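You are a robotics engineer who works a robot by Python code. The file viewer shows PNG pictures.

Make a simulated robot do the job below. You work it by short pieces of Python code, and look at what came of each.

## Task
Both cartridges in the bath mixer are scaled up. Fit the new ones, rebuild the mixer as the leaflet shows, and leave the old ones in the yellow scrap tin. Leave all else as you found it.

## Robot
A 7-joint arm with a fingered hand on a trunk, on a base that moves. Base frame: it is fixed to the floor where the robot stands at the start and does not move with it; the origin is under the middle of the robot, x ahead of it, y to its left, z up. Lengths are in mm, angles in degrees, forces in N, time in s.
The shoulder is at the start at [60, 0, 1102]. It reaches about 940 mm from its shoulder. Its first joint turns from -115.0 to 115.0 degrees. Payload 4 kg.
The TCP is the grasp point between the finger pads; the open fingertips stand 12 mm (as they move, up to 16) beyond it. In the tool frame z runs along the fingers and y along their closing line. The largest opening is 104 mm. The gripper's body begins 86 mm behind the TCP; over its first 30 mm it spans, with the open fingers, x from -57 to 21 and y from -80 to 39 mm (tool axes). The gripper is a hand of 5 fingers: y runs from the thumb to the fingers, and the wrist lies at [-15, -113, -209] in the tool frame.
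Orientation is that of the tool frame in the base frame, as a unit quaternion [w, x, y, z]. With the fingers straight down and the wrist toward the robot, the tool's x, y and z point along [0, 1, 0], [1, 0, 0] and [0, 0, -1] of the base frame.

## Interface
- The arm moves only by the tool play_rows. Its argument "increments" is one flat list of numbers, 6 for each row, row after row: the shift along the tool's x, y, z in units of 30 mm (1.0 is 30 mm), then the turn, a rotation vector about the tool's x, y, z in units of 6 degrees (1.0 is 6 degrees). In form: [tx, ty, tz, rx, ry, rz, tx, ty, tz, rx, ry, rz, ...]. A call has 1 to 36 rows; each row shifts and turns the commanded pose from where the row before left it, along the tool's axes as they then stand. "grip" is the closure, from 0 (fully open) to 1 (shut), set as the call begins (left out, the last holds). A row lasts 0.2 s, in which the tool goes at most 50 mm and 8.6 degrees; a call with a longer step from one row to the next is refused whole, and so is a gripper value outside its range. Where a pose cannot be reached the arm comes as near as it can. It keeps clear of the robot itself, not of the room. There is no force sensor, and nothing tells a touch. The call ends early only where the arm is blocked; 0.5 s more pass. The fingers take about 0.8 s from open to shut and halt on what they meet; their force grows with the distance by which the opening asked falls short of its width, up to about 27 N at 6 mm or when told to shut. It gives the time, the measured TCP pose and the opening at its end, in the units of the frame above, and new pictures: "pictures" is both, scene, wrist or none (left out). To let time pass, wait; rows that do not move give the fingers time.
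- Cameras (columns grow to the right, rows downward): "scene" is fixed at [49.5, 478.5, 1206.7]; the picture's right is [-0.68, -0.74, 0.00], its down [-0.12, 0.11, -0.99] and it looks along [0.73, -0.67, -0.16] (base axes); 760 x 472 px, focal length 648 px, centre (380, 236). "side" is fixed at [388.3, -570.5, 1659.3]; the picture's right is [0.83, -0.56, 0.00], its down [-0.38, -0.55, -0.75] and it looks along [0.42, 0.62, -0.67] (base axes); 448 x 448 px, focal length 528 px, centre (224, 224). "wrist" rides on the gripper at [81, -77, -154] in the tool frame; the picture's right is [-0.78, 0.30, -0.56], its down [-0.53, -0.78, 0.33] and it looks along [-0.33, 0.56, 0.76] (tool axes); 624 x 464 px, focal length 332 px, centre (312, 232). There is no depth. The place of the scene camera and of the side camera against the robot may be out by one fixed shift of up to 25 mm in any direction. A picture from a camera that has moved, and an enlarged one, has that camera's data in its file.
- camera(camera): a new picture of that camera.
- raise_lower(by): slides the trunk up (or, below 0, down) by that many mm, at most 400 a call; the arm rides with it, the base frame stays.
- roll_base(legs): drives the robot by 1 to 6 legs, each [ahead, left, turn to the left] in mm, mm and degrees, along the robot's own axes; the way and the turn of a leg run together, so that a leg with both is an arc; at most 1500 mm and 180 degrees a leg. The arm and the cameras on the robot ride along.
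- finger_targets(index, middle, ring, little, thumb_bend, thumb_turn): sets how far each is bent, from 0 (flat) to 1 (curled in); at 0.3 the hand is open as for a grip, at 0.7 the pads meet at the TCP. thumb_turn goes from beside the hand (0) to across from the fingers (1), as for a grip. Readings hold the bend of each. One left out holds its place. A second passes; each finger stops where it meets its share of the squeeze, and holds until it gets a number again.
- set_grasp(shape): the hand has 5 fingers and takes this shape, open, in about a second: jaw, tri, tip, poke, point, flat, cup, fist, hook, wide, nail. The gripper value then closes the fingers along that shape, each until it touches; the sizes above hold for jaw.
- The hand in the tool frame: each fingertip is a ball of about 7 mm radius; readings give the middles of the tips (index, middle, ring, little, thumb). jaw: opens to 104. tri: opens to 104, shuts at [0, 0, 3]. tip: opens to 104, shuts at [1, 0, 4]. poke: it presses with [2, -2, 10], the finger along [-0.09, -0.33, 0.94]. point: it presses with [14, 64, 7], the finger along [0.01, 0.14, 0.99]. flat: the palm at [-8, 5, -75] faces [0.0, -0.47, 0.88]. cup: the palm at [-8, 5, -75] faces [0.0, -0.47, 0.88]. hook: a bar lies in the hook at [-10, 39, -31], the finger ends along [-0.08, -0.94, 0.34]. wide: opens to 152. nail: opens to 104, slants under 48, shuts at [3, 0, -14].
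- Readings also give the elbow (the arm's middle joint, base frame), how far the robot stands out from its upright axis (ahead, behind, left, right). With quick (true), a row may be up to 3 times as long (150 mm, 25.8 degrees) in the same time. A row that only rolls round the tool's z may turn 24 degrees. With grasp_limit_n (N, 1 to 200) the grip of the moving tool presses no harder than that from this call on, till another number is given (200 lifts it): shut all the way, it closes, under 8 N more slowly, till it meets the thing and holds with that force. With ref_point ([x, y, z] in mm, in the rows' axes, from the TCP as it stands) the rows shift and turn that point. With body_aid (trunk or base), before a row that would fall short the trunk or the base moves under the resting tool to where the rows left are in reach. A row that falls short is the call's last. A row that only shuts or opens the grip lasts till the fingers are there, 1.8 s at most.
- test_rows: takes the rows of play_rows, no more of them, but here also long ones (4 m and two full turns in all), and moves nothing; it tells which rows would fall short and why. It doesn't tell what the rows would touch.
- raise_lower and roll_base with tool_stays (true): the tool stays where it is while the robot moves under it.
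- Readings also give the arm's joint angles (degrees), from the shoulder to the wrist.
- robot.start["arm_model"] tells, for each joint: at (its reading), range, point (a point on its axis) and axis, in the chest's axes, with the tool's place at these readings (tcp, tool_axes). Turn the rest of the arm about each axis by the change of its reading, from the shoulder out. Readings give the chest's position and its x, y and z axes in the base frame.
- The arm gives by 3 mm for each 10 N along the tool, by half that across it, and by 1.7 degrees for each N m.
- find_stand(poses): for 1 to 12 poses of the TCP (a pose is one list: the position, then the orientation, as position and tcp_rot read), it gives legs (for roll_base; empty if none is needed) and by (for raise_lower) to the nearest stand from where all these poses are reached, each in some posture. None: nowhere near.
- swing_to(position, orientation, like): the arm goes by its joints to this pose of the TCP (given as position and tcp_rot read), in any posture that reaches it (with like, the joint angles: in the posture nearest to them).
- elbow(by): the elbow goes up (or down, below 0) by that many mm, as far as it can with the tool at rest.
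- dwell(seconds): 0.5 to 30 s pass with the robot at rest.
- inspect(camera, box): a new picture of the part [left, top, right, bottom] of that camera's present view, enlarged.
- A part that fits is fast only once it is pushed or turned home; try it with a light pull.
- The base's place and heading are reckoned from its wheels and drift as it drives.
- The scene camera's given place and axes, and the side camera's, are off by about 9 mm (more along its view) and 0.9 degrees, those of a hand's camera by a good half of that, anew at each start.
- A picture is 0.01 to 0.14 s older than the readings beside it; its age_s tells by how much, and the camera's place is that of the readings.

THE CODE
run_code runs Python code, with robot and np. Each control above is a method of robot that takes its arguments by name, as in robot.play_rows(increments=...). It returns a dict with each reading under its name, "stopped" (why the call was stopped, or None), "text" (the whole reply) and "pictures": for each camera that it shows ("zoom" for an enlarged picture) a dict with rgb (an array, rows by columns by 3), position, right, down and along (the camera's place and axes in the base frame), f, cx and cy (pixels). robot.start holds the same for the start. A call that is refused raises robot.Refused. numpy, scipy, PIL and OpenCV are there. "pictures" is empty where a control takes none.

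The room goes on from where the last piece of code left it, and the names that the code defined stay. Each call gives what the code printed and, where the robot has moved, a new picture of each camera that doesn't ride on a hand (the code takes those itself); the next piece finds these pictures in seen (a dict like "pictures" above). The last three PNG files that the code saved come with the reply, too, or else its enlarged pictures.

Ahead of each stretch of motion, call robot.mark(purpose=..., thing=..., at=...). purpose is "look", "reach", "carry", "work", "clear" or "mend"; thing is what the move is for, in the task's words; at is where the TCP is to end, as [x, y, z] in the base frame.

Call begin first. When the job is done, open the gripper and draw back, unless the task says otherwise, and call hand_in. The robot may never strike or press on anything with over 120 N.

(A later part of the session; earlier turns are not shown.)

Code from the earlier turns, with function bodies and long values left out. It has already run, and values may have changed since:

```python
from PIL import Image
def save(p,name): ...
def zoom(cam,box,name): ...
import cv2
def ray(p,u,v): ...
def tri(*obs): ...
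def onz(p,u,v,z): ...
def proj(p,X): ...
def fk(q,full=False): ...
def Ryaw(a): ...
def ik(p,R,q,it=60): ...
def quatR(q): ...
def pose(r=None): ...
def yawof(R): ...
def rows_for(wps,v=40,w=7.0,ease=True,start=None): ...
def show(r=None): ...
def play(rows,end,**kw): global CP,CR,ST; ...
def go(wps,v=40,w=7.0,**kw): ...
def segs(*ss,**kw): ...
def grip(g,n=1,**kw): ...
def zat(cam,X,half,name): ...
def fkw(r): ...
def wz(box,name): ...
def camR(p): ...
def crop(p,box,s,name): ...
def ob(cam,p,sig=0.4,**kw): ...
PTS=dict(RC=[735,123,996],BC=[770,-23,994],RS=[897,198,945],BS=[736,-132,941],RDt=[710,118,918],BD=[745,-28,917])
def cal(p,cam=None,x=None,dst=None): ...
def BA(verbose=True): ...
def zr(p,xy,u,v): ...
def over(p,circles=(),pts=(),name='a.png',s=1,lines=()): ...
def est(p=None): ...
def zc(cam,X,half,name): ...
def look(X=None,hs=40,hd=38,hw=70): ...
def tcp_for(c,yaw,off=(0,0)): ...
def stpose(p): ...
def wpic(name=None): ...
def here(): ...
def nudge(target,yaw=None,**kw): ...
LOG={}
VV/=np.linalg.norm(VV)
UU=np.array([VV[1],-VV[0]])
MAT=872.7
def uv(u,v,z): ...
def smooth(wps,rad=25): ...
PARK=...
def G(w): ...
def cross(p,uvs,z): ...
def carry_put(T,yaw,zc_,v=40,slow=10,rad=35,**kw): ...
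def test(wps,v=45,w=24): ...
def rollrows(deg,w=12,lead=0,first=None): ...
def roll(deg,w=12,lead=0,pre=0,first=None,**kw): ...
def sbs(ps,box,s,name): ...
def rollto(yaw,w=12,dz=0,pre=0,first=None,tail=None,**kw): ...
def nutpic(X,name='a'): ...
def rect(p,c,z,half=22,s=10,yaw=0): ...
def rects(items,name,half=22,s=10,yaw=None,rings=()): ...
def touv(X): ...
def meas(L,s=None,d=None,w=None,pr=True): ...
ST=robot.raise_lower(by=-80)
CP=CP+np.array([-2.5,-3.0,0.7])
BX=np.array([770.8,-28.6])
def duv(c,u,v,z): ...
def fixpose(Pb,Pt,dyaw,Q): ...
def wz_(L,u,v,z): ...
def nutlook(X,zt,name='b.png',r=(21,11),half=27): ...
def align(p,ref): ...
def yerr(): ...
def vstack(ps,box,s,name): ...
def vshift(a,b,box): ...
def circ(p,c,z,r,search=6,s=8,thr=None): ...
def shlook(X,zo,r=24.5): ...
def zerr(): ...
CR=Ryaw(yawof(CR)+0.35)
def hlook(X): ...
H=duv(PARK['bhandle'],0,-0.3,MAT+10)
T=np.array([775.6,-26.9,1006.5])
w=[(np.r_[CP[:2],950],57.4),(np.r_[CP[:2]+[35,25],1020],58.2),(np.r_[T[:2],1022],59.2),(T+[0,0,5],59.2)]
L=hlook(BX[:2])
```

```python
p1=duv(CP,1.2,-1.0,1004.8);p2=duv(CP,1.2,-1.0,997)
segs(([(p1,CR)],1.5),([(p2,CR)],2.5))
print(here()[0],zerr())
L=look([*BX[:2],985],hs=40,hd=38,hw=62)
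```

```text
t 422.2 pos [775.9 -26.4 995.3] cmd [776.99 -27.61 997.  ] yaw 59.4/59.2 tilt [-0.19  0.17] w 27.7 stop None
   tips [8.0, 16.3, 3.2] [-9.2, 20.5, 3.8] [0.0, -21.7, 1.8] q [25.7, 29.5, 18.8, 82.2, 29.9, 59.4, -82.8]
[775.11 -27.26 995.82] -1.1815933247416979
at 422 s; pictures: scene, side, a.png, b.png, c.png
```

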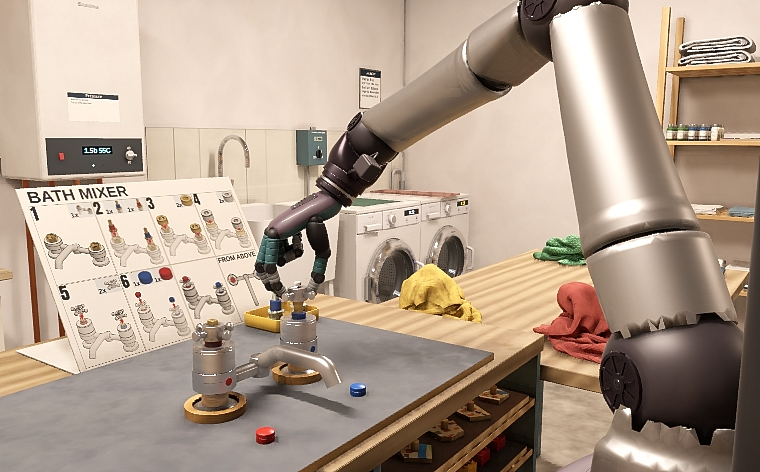

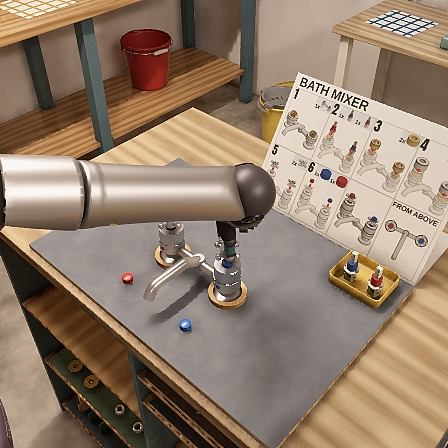

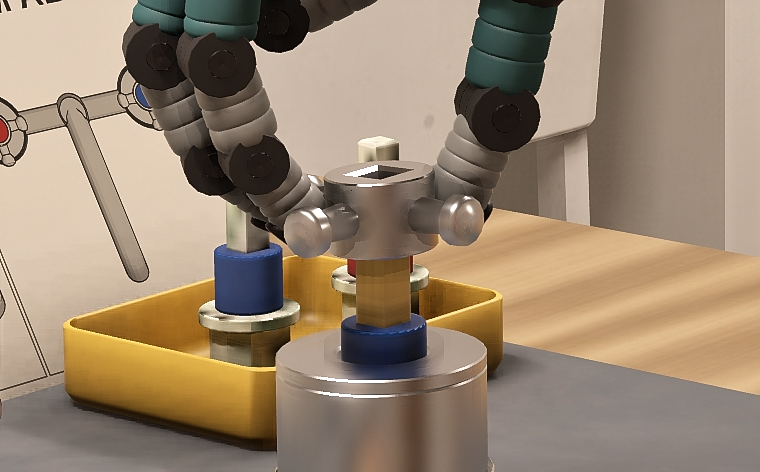

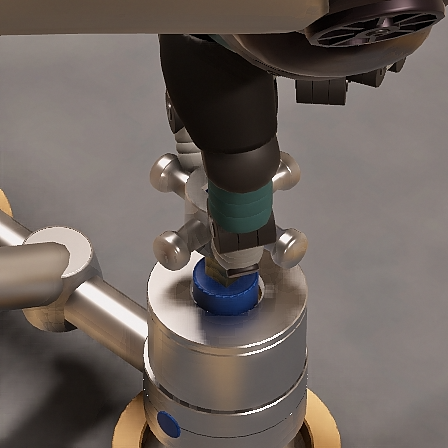

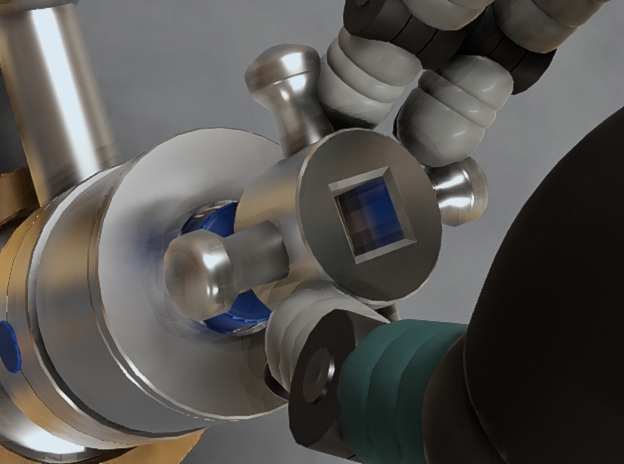

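```python
p1=duv(CP,-0.8,0,991);p2=duv(CP,-0.8,0,976.6)
go([(p1,CR),(p2,CR)],v=4)
print(here()[0],zerr())
L=look([*BX[:2],975],hs=40,hd=38,hw=62)
p0=LOG['bh_grip'][2][0]
sbs([p0,align(L[0],p0)],(230,120,540,400),2,'a.png')
```

```text
t 424.0 pos [773.1 -27.6 978.1] cmd [776.21 -27.79 976.6 ] yaw 59.4/59.2 tilt [0.06 0.22] w 26.8 stop None
   tips [8.0, 16.3, 2.8] [-9.2, 20.5, 3.8] [1.4, -21.9, 2.6] q [26.1, 30.4, 19.2, 84.1, 30.5, 56.9, -84.6]
[773.7  -27.33 978.12] 1.5152546870561991
at 424 s; pictures: scene, side, b.png, c.png, a.png
```

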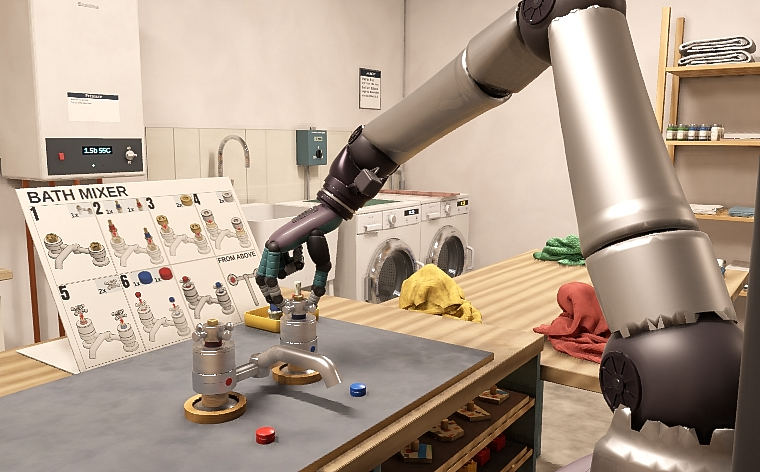

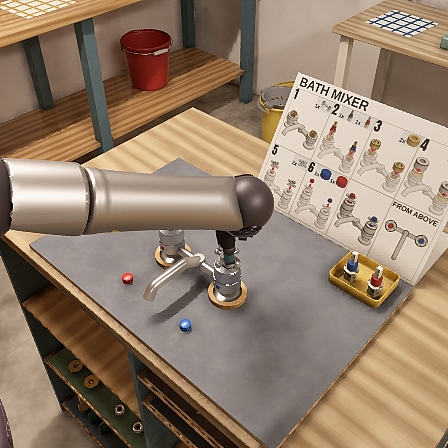

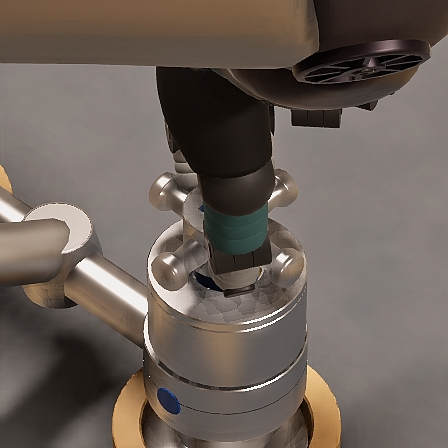

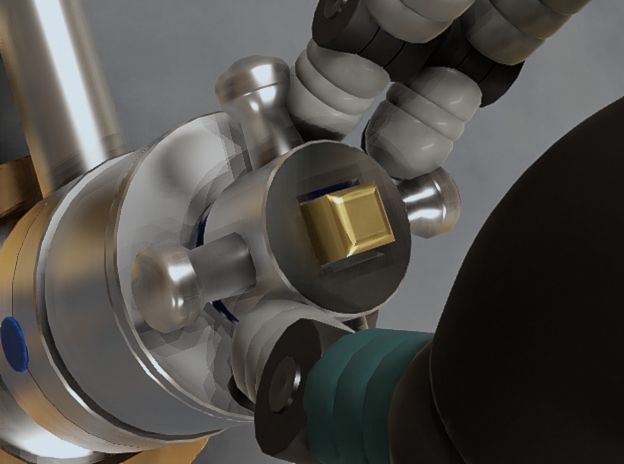

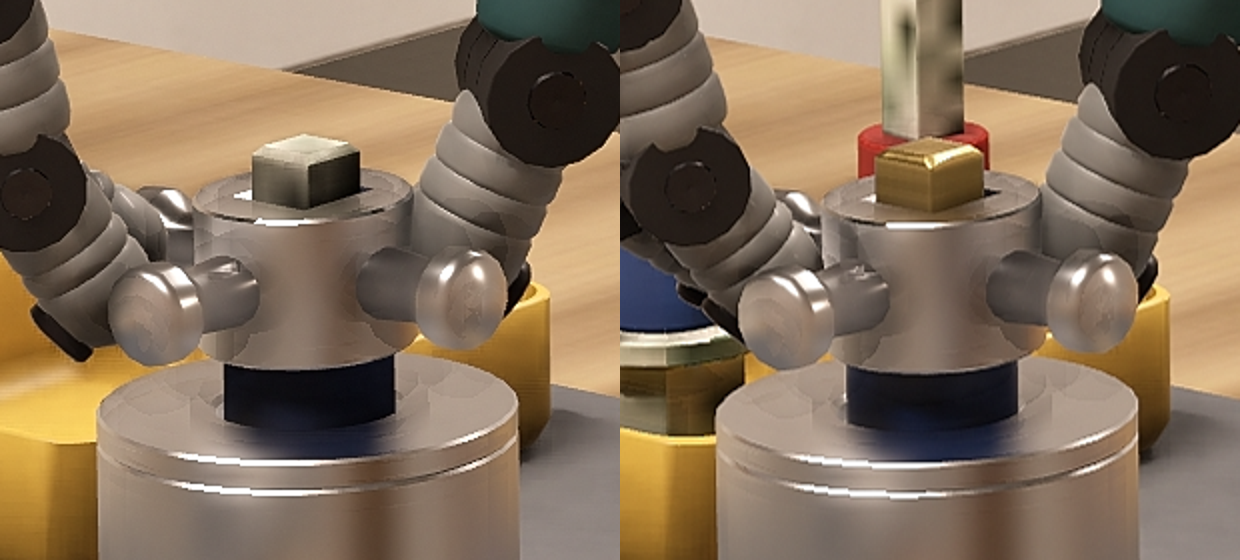

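```python
LOG['bh_in']=(here(),CP.copy(),L)
for k in ('bcap_grip','bcap_up','bcap_put','bcap_free','rcap_grip','rcap_up','rcap_put','rcap_free'):
    e=LOG[k]
    try: print(k,e[0][0],round(yawof(e[0][1]),1),e[1],type(e[2]),len(e[2]))
    except Exception as ex: print(k,type(e),len(e),[type(x) for x in e],ex)
```

```text
bcap_grip [771.01 -28.74 993.72] 13.2 [771.89 -27.74 992.37] <class 'tuple'> 3
bcap_up [ 770.27  -27.74 1016.86] 13.2 [ 771.89  -27.74 1016.37] <class 'tuple'> 3
bcap_put [666.13 -46.82 883.97] 13.2 [667.61 -46.35 883.  ] <class 'tuple'> 3
bcap_free [666.12 -46.67 883.94] 13.2 [667.61 -46.35 883.  ] <class 'tuple'> 3
rcap_grip [738.11 119.57 993.  ] 12.9 [738.12 120.66 993.1 ] <class 'tuple'> 3
rcap_up [ 738.74  120.11 1018.01] 12.9 [ 738.12  120.66 1017.1 ] <class 'tuple'> 3
rcap_put [631.44 115.42 884.29] 12.8 [631.87 115.82 883.4 ] <class 'tuple'> 3
rcap_free [631.47 115.72 884.47] 12.9 [631.87 115.82 883.4 ] <class 'tuple'> 3
at 424 s; pictures: none, as the robot has not moved
```

```python
sbs([LOG[k][2][0] for k in ('bcap_grip','bcap_up','rcap_grip','rcap_up')],(260,120,500,400),2,'a.png')
sbs([LOG[k][2][2] for k in ('bcap_grip','bcap_up','bcap_free','rcap_free')],(130,60,500,400),1,'b.png')
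Cb=np.r_[PTS['bcap'][:2],MAT+11];Cr=np.r_[PARK['rcap'][:2],MAT+11]
sb_=robot.inspect
pb=zc('side',Cb,38,'c');pr=zc('side',Cr,38,'c')
rects([(LOG['bcap_free'][2][2],Cb,MAT+10),(LOG['rcap_free'][2][2],Cr,MAT+10),(pb,Cb,MAT+10),(pr,Cr,MAT+10)],'c.png',half=19,s=8,rings=[10.4])
```

```text
at 424 s; pictures: a.png, b.png, c.png
```

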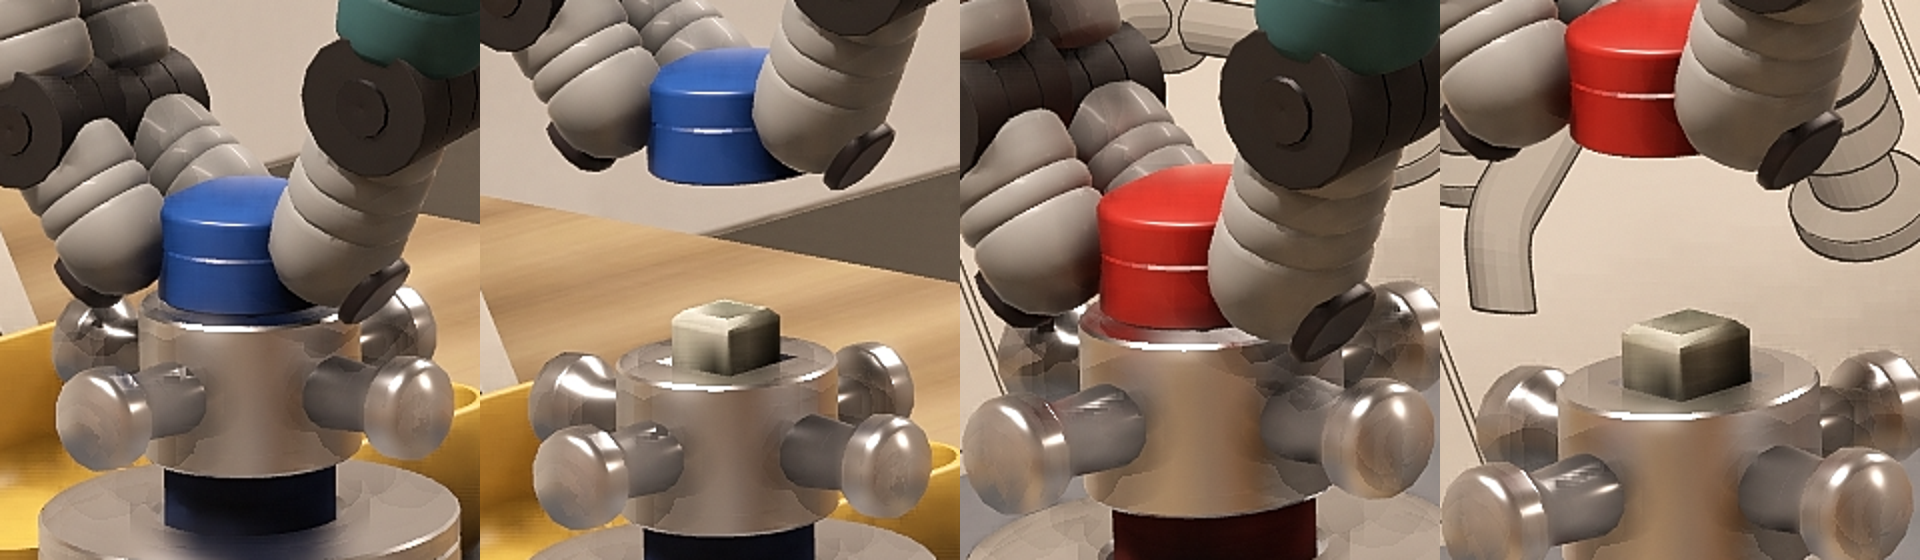

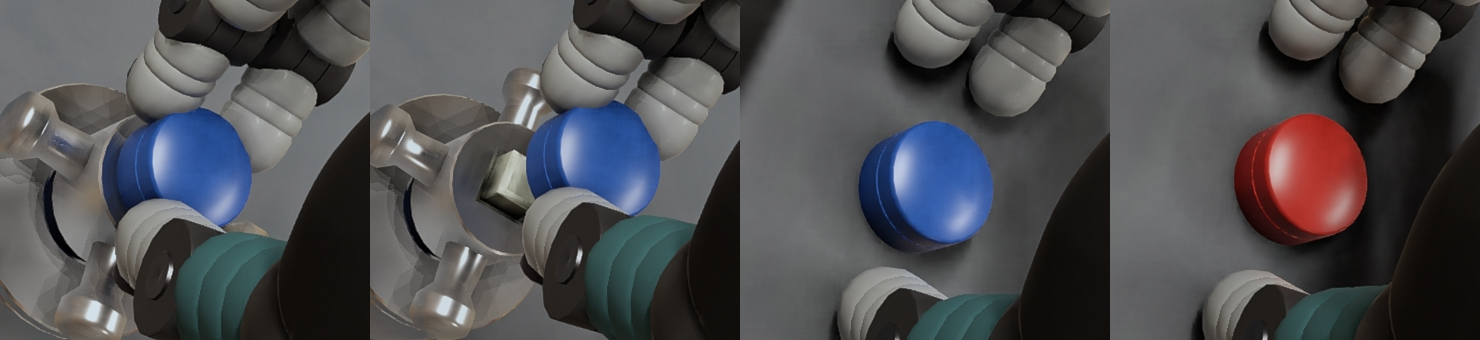

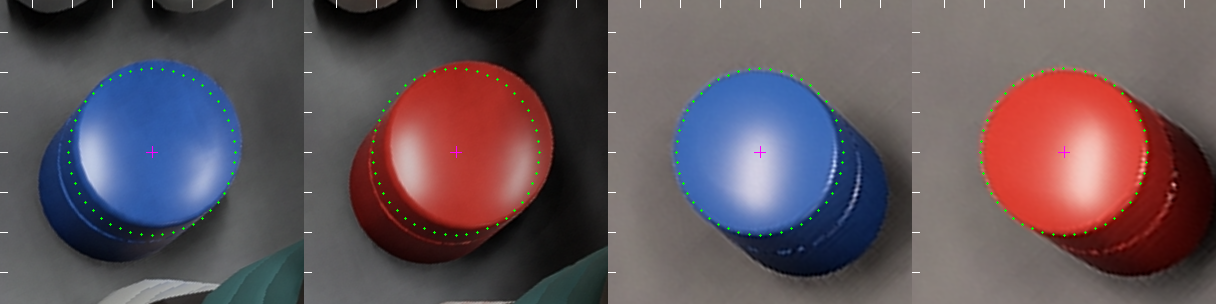

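```python
robot.mark(purpose="clear",thing="cross handle (blue side)",at=[776,-28,1015])
grip(G(42))
print(ST['text'][:0])
L=look([*BX[:2],975],hs=40,hd=38,hw=62)
```

```text
t 425.4 pos [773.2 -27.4 976.6] cmd [776.21 -27.79 976.6 ] yaw 59.4/59.2 tilt [-0.08  0.14] w 43.3 stop None
   tips [9.0, 27.8, 3.8] [-9.2, 28.0, 4.2] [-0.6, -28.9, 2.2] q [26.1, 30.5, 19.1, 84.3, 30.4, 56.8, -84.7]
at 425 s; pictures: scene, side, a.png, b.png, c.png
```

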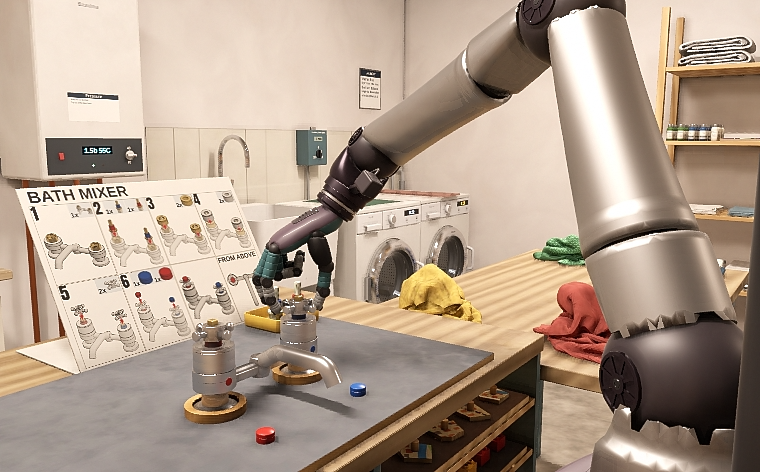

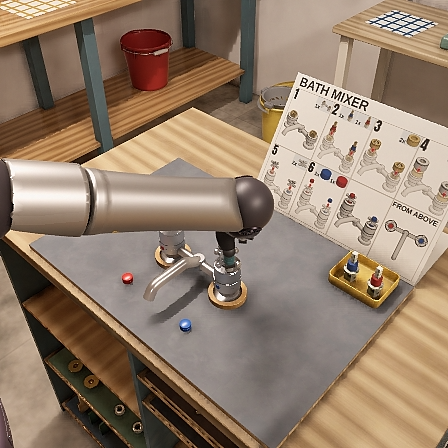

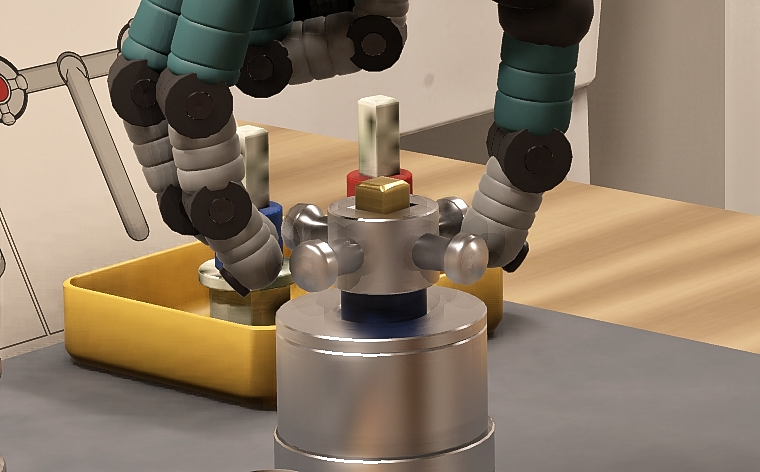

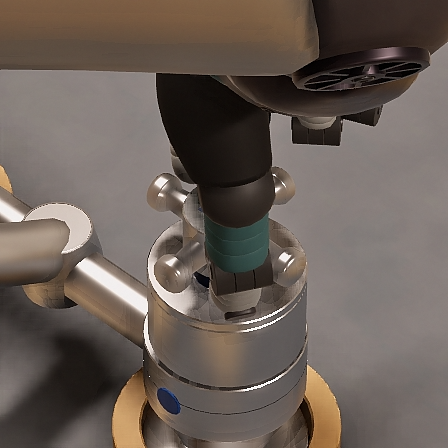

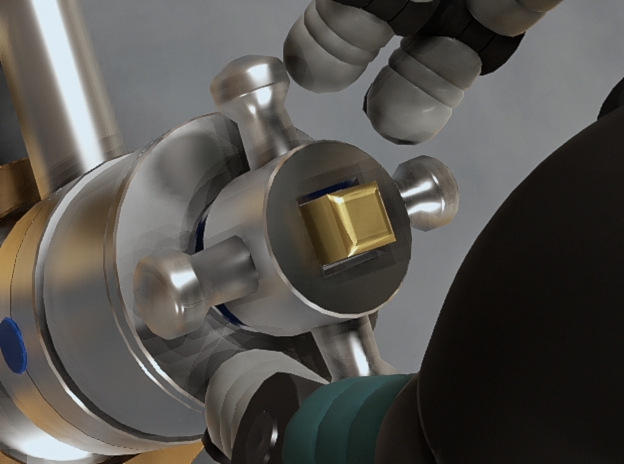

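```python
LOG['bh_done']=(here(),CP.copy(),L)
Tc=np.array([667.6,-46.8,884.0])
robot.mark(purpose="reach",thing="blue cap",at=[666.1,-47.0,884.2])
w=[(np.r_[CP[:2],1024],59.2),(np.r_[Tc[:2],1018],20),(np.r_[Tc[:2],975],13),(Tc+[0,0,18],13)]
go(smooth(w,24),v=32,w=7.5)
print(here()[0])
L=look(Cb,hs=45,hd=45,hw=50)
rects([(L[2],Cb,MAT+10)],'c.png',half=31,s=8,rings=[10.4])
```

```text
t 428.2 pos [664.7 -46.6 901.1] cmd [667.6 -46.8 902. ] yaw 12.8/13.0 tilt [0. 0.] w 43.3 stop None
   tips [9.0, 27.8, 3.8] [-9.2, 28.0, 4.2] [-0.6, -28.9, 2.2] q [28.8, 12.8, 19.4, 124.0, 46.5, 13.8, -66.7]
[664.76 -46.7  901.34]
at 428 s; pictures: scene, side, a.png, b.png, c.png
```

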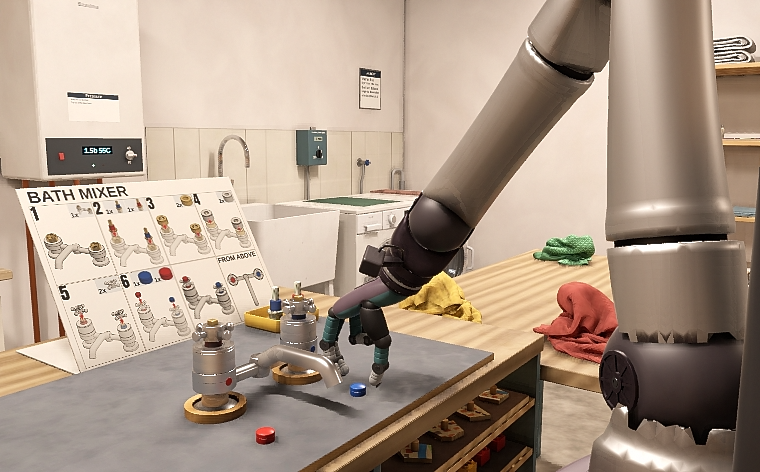

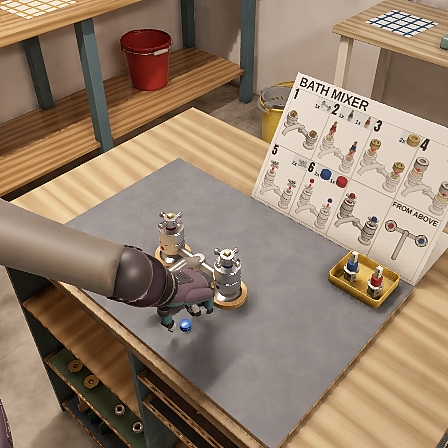

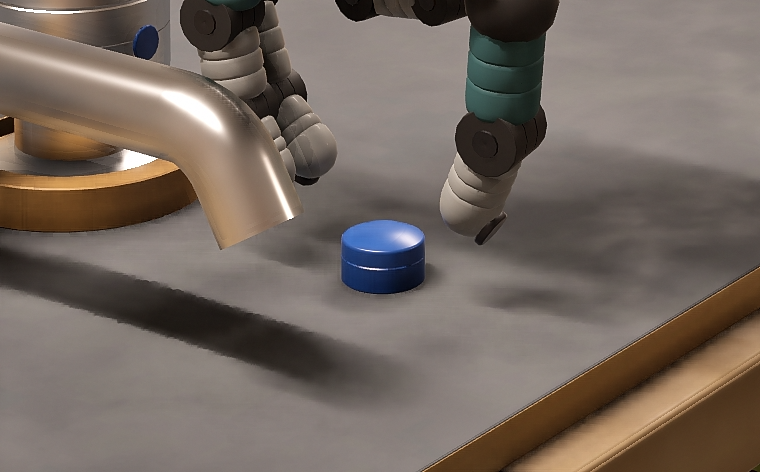

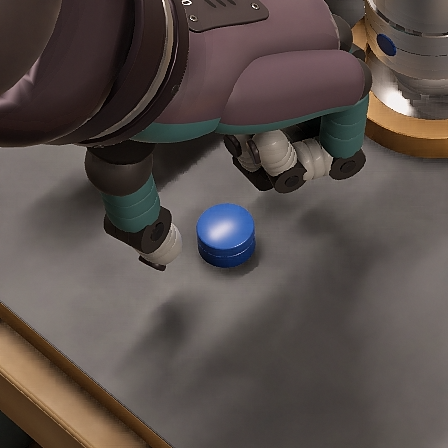

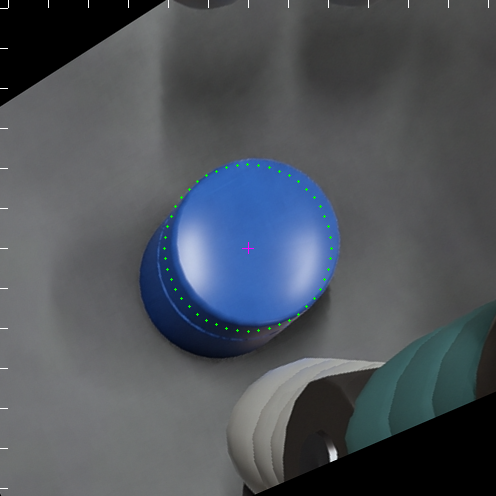

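```python
go([(np.array([668.6,-47.3,884.6]),13)],v=10)
print(here()[0])
grip(1.0,grasp_limit_n=12)
print(here()[0])
L=look(Cb,hs=40,hd=38,hw=50);LOG['bcap_grip2']=(here(),CP.copy(),L)
rects([(L[2],Cb,MAT+10)],'c.png',half=31,s=8,rings=[10.4])
```

```text
t 429.6 pos [667.6 -46.8 884.5] cmd [668.6 -47.3 884.6] yaw 12.8/13.0 tilt [ 0.09 -0.07] w 43.3 stop None
   tips [9.0, 27.8, 3.8] [-9.2, 28.0, 4.2] [-0.6, -28.9, 2.2] q [32.8, 16.3, 23.9, 124.4, 51.3, 10.3, -73.0]
[666.88 -47.91 884.04]
t 431.3 pos [667.8 -47.  884.6] cmd [668.6 -47.3 884.6] yaw 12.8/13.0 tilt [0.07 0.09] w 14.1 stop None
   tips [8.4, 9.0, 4.4] [-8.8, 12.6, 4.2] [0.1, -20.3, 2.9] q [32.9, 16.3, 24.1, 124.4, 51.5, 10.2, -73.1]
[667.72 -47.54 885.  ]
at 431 s; pictures: scene, side, a.png, b.png, c.png
```

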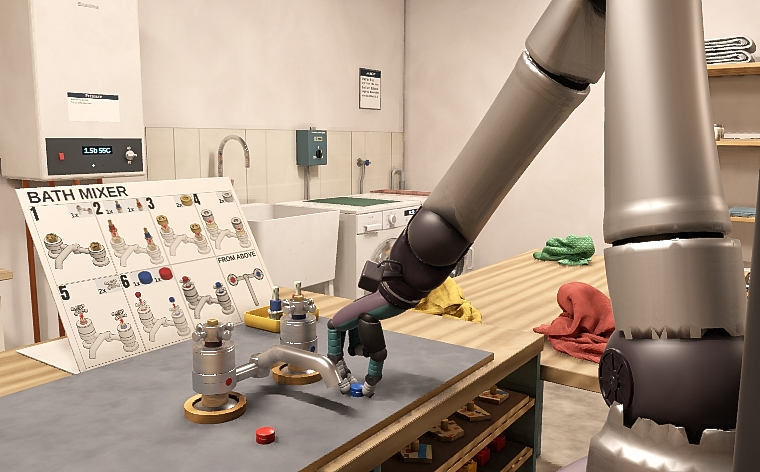

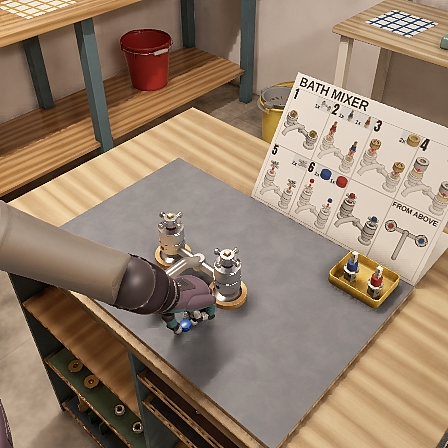

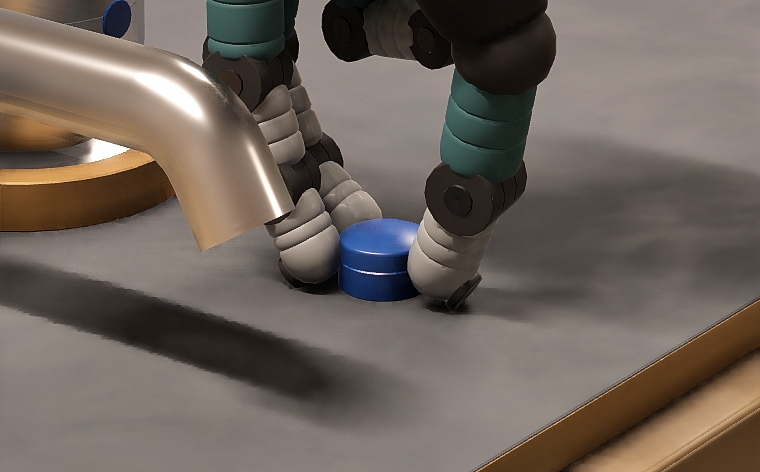

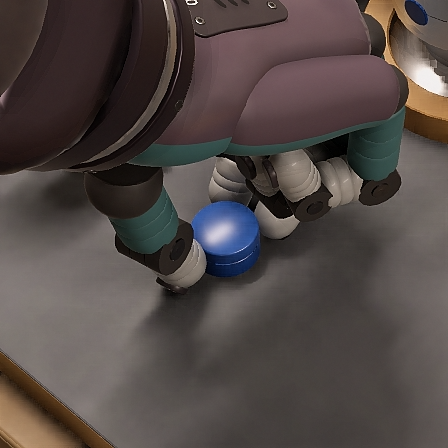

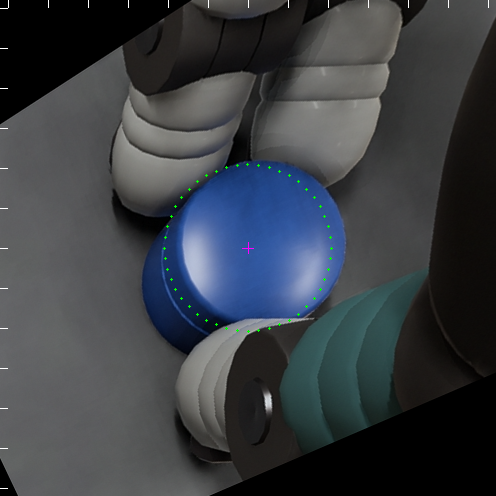

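```python
T=np.array([774.7,-27.4,1004.5])
robot.mark(purpose="carry",thing="blue cap",at=[772.9,-27.1,993.8])
w=[(np.r_[CP[:2],960],13),(np.r_[CP[:2]+[25,5],1022],13),(np.r_[T[:2],1022],13),(T+[0,0,5],13)]
segs((smooth(w,28),32),([(T,13)],5))
print(here()[0])
L=look([*BX[:2],992],hs=40,hd=38,hw=50)
rects([(L[2],BX,here()[0][2]-2),(L[2],BX,981.6)],'d.png',half=31,s=8,rings=[10.4,12.8])
sbs([L[0]],(230,100,540,380),3,'a.png')
sbs([L[1]],(130,130,320,350),4,'b.png')
```

```text
t 433.8 pos [ 772.   -26.1 1003.6] cmd [ 774.7  -27.4 1004.5] yaw 12.8/13.0 tilt [-0.09  0.07] w 10.9 stop None
   tips [9.7, 8.0, 4.2] [-7.3, 11.0, 3.9] [0.8, -17.4, 2.6] q [14.7, 16.7, 10.9, 97.6, 14.9, 31.4, -28.4]
[ 771.47  -27.04 1004.33]
at 434 s; pictures: scene, side, d.png, a.png, b.png
```

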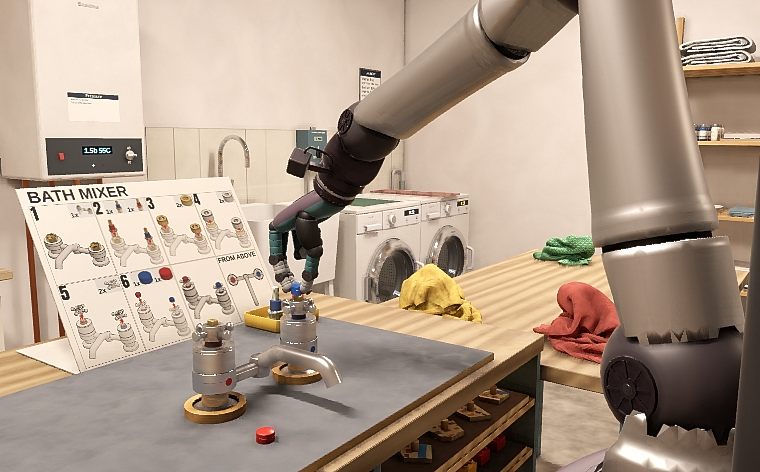

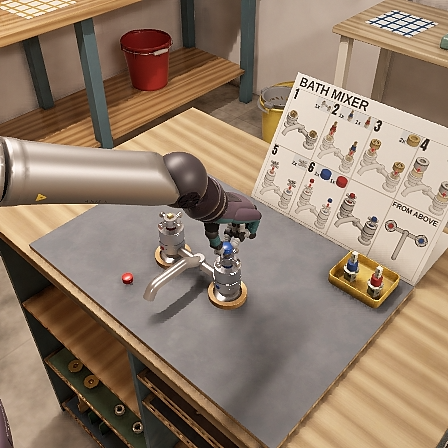

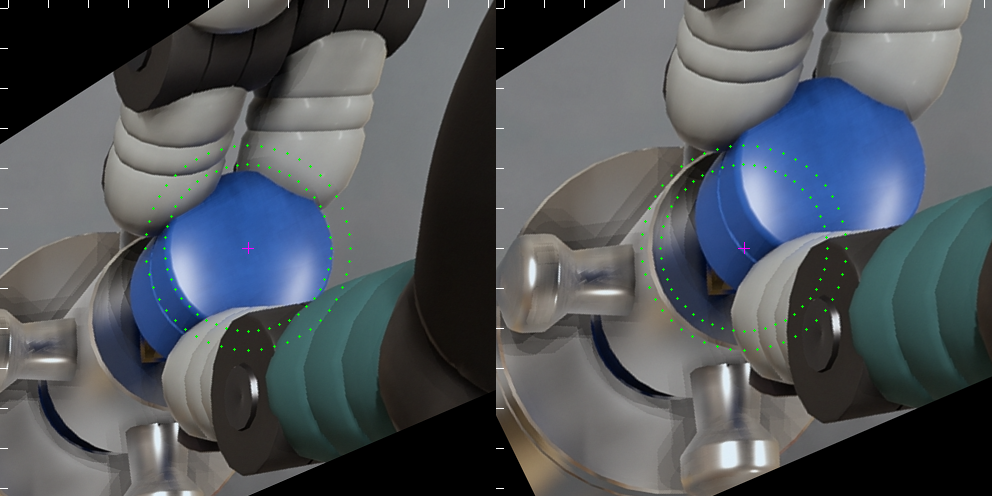

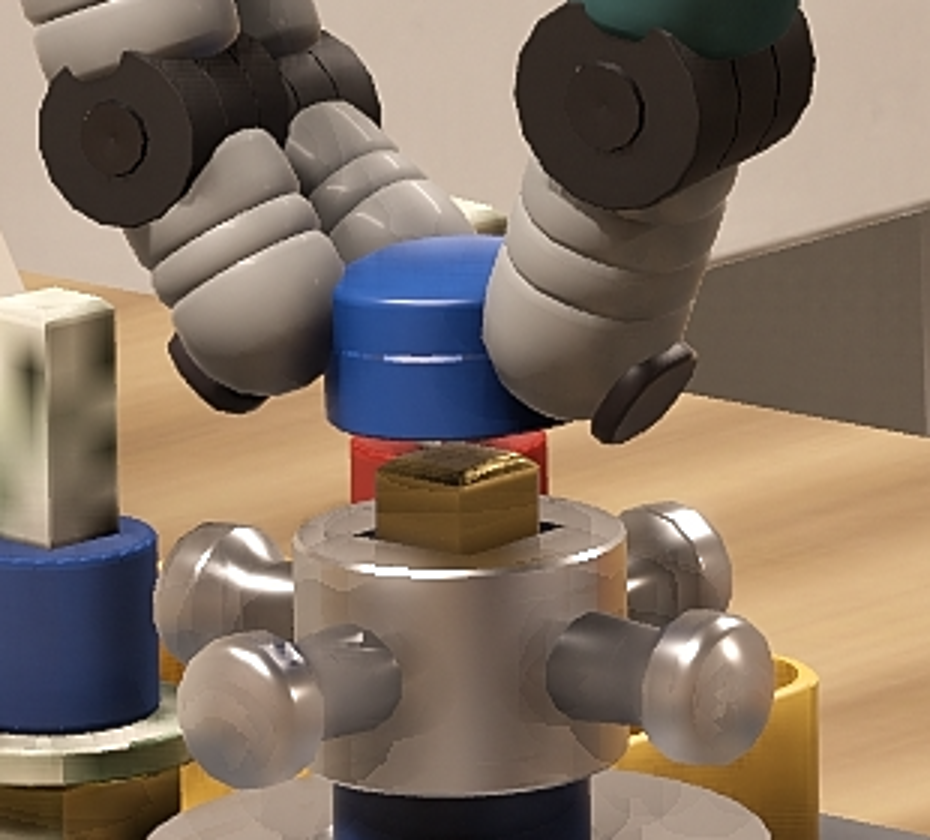

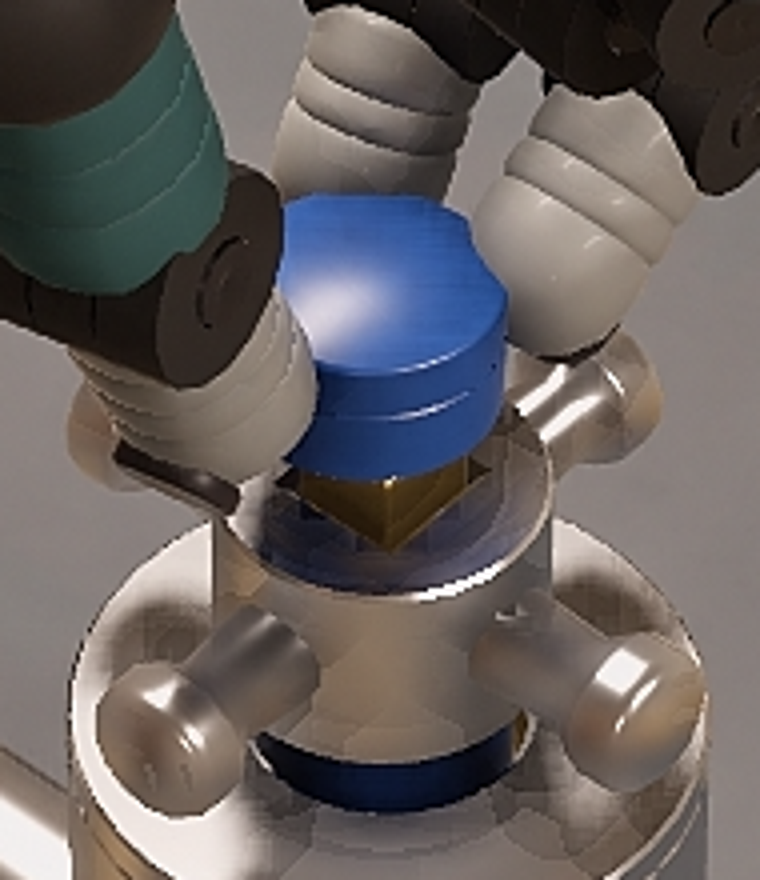

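```python
from scipy.optimize import least_squares
def capmask(p,col):
    a=np.asarray(p['rgb']).astype('f4');R_,G_,B_=a[...,0],a[...,1],a[...,2]
    s=(B_-R_)/(B_+R_+20) if col=='b' else (R_-np.maximum(G_,B_)*1.0)/(R_+G_+20)
    return s
ims=[]
for p in L:
    s=capmask(p,'b');ims.append(cv2.resize(np.clip(s*400,0,255).astype('uint8'),None,fx=1,fy=1)[:448])
Image.fromarray(np.hstack(ims)).save('a.png')
```

```text
at 434 s; pictures: a.png
```

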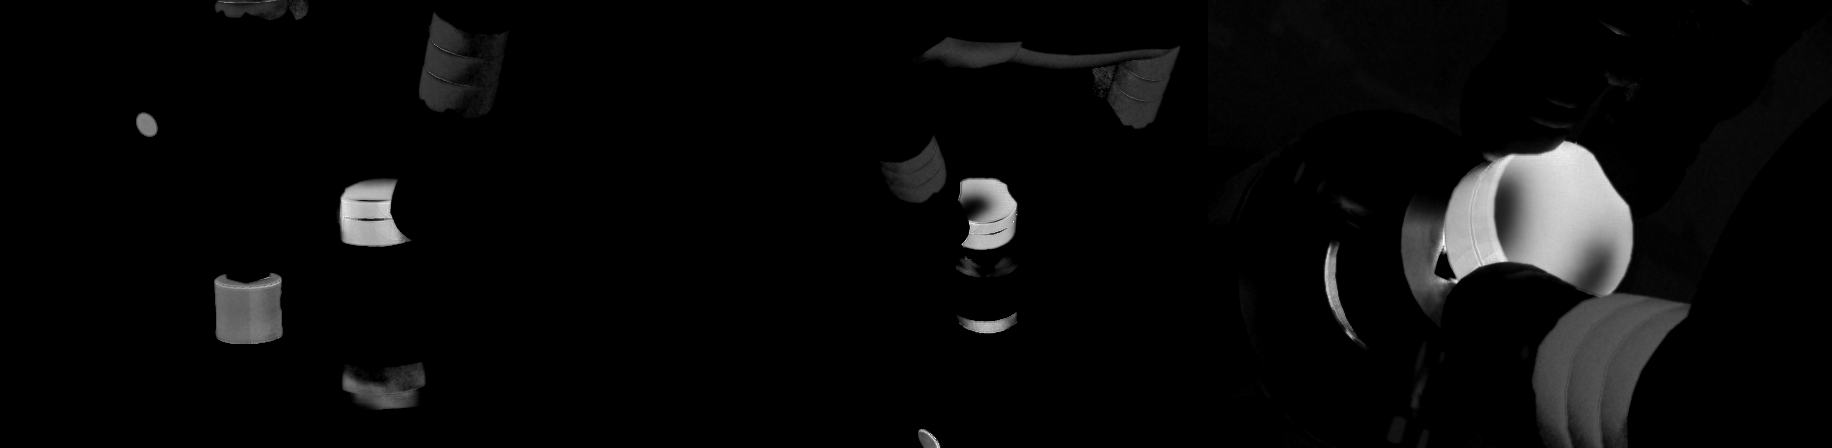

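```python
def capmodel(c,tilt=(0,0)):
    """c: centre of the bottom; tilt: lean of the top toward +u,+v in degrees"""
    a=np.r_[np.tan(np.radians(tilt[0]))*UU+np.tan(np.radians(tilt[1]))*VV,1.];a/=np.linalg.norm(a)
    e1=np.cross(np.r_[VV,0],a);e1/=np.linalg.norm(e1);e2=np.cross(a,e1);an=np.linspace(0,2*np.pi,60,endpoint=False)
    return [np.array(c)+h*a+r*(np.cos(an)[:,None]*e1+np.sin(an)[:,None]*e2) for h,r in ((0,10.3),(5.4,10.4),(10.2,10.2))]
def capover(L,c,tilt,name,s=(4,5,2),half=(62,50,124)):
    ims=[]
    for p,k,h in zip(L,s,half):
        q=cal(p);m=proj(q,np.array(c)+[0,0,5]);x0,y0=int(m[0]-h),int(m[1]-h)
        im=np.array(Image.fromarray(np.asarray(p['rgb']).astype('uint8')).crop((x0,y0,x0+2*h,y0+2*h)).resize((2*h*k,2*h*k),Image.BICUBIC))
        for ring,col in zip(capmodel(c,tilt),((0,255,0),(255,255,0),(255,0,255))):
            for X in ring:
                w=(proj(q,X)-[x0,y0])*k;cv2.circle(im,(int(w[0]),int(w[1])),1,col,-1)
        ims.append(im[:496,:496])
    Image.fromarray(np.hstack(ims)).save(name)
capover(LOG['bcap_grip2'][2],duv(Cb,0,-0.6,MAT),(0,0),'a.png')
capover(L,duv(BX,-0.8,0.7,991.8),(0,0),'b.png')
capover(L,duv(BX,-0.8,0.7,991.8),(-1,-4),'c.png')
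```

```text
at 434 s; pictures: a.png, b.png, c.png
```

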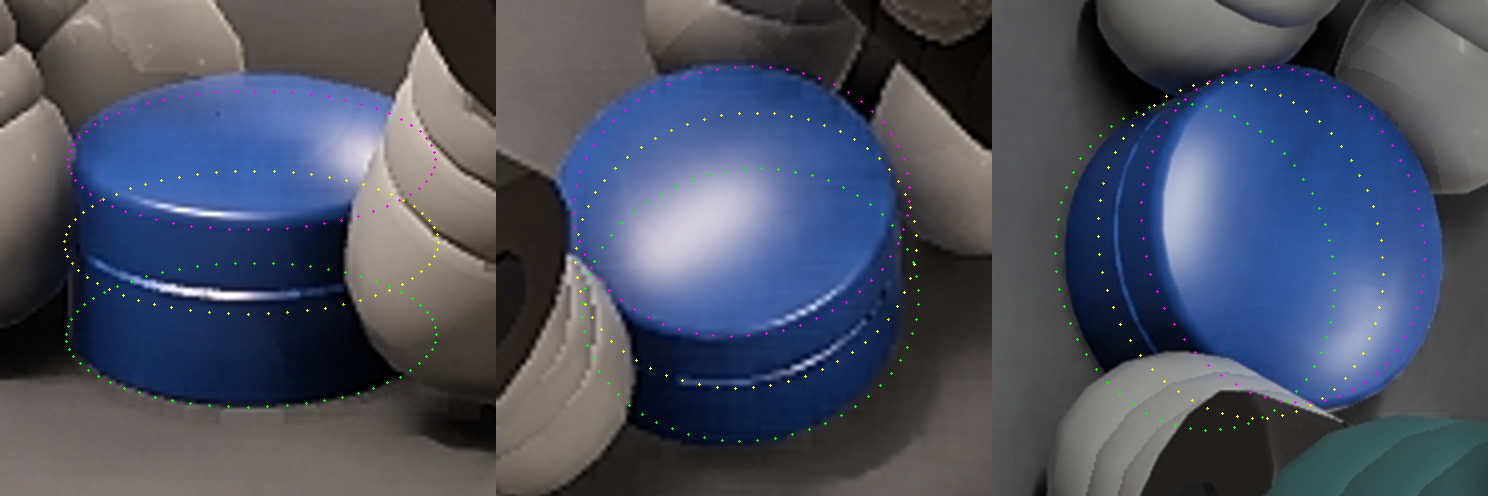

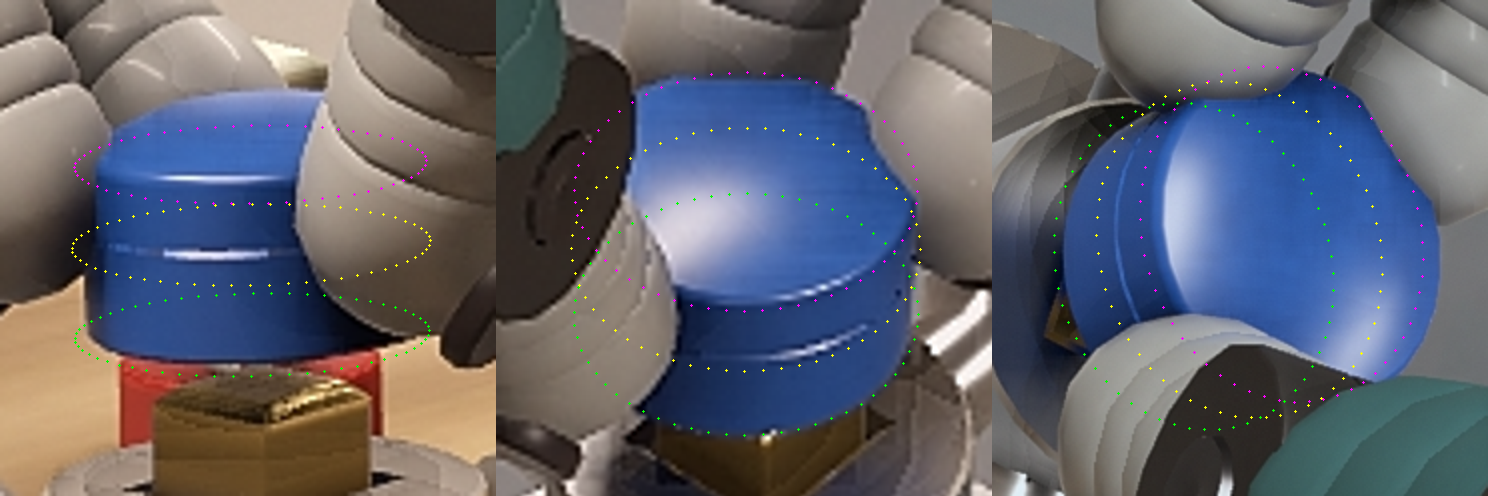

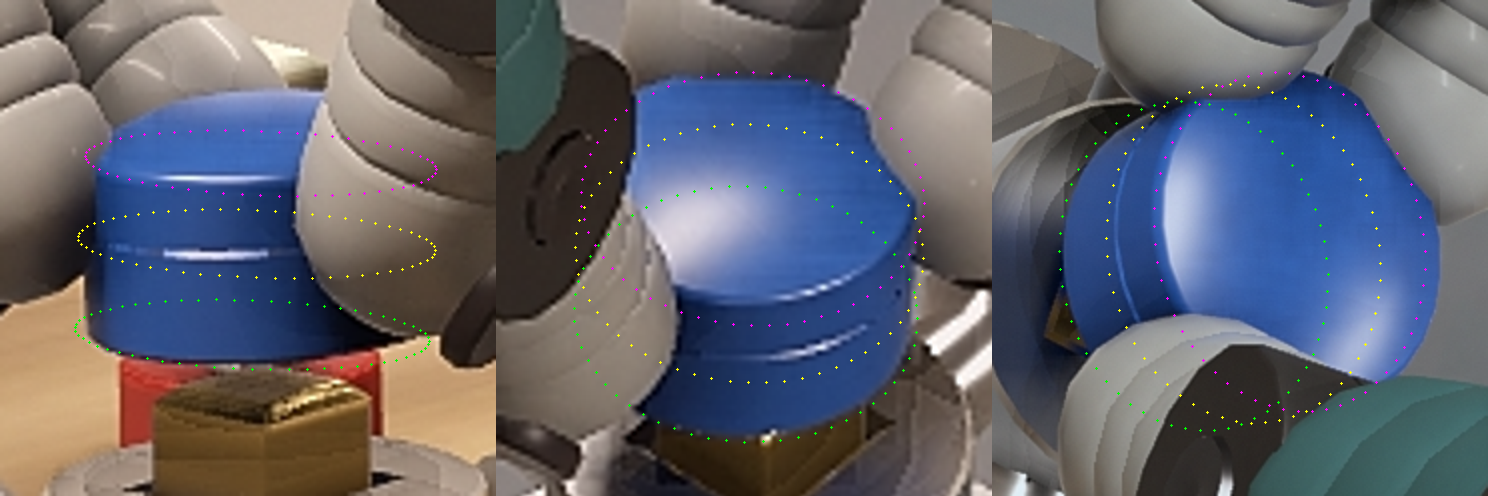

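```python
from scipy.ndimage import map_coordinates,gaussian_filter
from scipy.optimize import minimize
def ringpts(c,tilt,h,r,an):
    a=np.r_[np.tan(np.radians(tilt[0]))*UU+np.tan(np.radians(tilt[1]))*VV,1.];a/=np.linalg.norm(a)
    e1=np.cross(np.r_[VV,0],a);e1/=np.linalg.norm(e1);e2=np.cross(a,e1)
    return np.array(c)+h*a+r*(np.cos(an)[:,None]*e1+np.sin(an)[:,None]*e2)
def projs(q,X):
    d=X-q['position'];z=d@q['along'];return np.c_[q['cx']+q['f']*(d@q['right'])/z,q['cy']+q['f']*(d@q['down'])/z]
def back(L,c,pts,s=(4,5,2),half=(62,50,124)):
    out=[]
    for i,(p,k,h) in enumerate(zip(L,s,half)):
        q=cal(p);m=proj(q,np.array(c)+[0,0,5]);x0,y0=int(m[0]-h),int(m[1]-h)
        out.append((q,{n:(np.array(v,float)-[496*i,0])/k+[x0,y0] for n,v in pts[i].items()}))
    return out
def capres(D,c,tilt,offs,shape):
    an=np.linspace(0,2*np.pi,720);res=[]
    for (q,P),o in zip(D,offs):
        for n,v in P.items():
            h,r=shape[n];w=projs(q,ringpts(c,tilt,h,r,an))+o*q['f']/np.linalg.norm(q['position']-c)
            cen=w.mean(0)
            for x in v:
                d=np.linalg.norm(w-x,axis=1);j=d.argmin();t=w[(j+1)%719]-w[j-1];nrm=np.array([t[1],-t[0]])/np.linalg.norm(t)
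                res.append((x-w[j])@nrm*np.linalg.norm(q['position']-c)/q['f'])
    return np.array(res)
c0=duv(Cb,0,-0.6,MAT);c1=duv(BX,-0.8,0.7,991.8)
D0=back(LOG['bcap_grip2'][2],c0,[dict(b=[(72,345),(110,381),(180,400),(250,405),(330,398),(385,378)],g=[(85,258),(130,279),(200,293),(260,296),(330,289)],t=[(120,197),(170,210),(230,216),(290,215),(335,209)]),
 dict(b=[(640,415),(700,440),(770,442),(840,415),(885,360)],g=[(680,381),(740,384),(800,368),(850,335),(880,298)],t=[(760,330),(820,305),(865,265)]),
 dict(b=[(1066,250),(1078,190),(1110,140),(1075,310),(1105,358)],g=[(1116,230),(1122,180),(1140,135),(1122,290),(1150,347)])])
D1=back(L,c1,[dict(b=[(86,328),(110,347),(180,358),(250,361),(320,358),(380,350)],g=[(108,246),(170,254),(220,256),(265,256),(295,255)],t=[(130,174),(170,178),(230,179),(280,178)]),
 dict(b=[(640,410),(700,432),(760,433),(830,412),(885,372)],g=[(690,357),(745,358),(800,351),(865,328)],t=[(730,301),(790,296),(850,271),(890,240)]),
 dict(b=[(1064,255),(1074,200),(1100,150),(1070,310),(1085,348)],g=[(1117,230),(1122,180),(1135,148),(1122,280),(1135,318)])])
def rr(x):
    sh=dict(b=(0,x[0]),g=(x[1],x[2]),t=(x[3],x[4]))
    return np.r_[capres(D0,c0,(0,0),x[5:11].reshape(3,2),sh),capres(D1,c1,x[17:19],x[11:17].reshape(3,2),sh),0.01*x[5:17]]
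r=least_squares(rr,np.r_[10.3,6.4,10.3,10.8,9.9,np.zeros(14)],diff_step=None,x_scale=1,jac='3-point');print(r.x,np.std(r.fun))
```

```text
[ 9.91  6.28 10.1  10.7   9.67 -0.16 -0.   -0.76  0.5   0.31  0.03  0.2  -0.4  -0.68  0.2   0.05  0.51  1.52 -1.33] 0.10168403737468816
at 434 s; pictures: none, as the robot has not moved
```

```python
go([(duv(CP,0.4,-1.0,1003.4),CR),(duv(CP,0.4,-1.0,1002.3),CR)],v=0.8)
print(here()[0],zerr())
L=look([*BX[:2],992],hs=40,hd=38,hw=50)
capover(L,duv(BX,0,0,here()[0][2]-12.3),(1.5,-1.3),'c.png')
sbs([L[0]],(230,100,540,380),3,'a.png')
sbs([L[1]],(130,130,320,350),4,'b.png')
```

```text
t 435.3 pos [ 774.   -28.5 1000.6] cmd [ 775.31  -28.29 1002.3 ] yaw 12.8/13.0 tilt [-0.09  0.07] w 10.1 stop None
   tips [9.7, 8.0, 4.2] [-7.3, 11.0, 3.9] [-0.2, -17.4, 2.7] q [15.0, 17.1, 11.0, 97.7, 15.2, 30.9, -29.0]
[ 772.89  -29.43 1001.14] -1.159498620965337
Traceback (most recent call last):
  File "code138", line 3, in <module>
    L=look([*BX[:2],992],hs=40,hd=38,hw=50)
  File "code15", line 18, in look
    return zc('scene',X,hs,'a'),zc('side',X,hd,'b'),zc('wrist',X,hw,'c')
                                ~~^^^^^^^^^^^^^^^^^
  File "code15", line 12, in zc
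    base=cal({'scene':S0,'side':D0}.get(cam) or wpic())
  File "code13", line 24, in cal
    cam='scene' if abs(p['position'][1]-478.5)<.01 else 'side' if abs(p['position'][1]+570.5)<.01 else 'wrist'
                       ~^^^^^^^^^^^^
TypeError: list indices must be integers or slices, not str
at 435 s; pictures: scene, side, a.png
```

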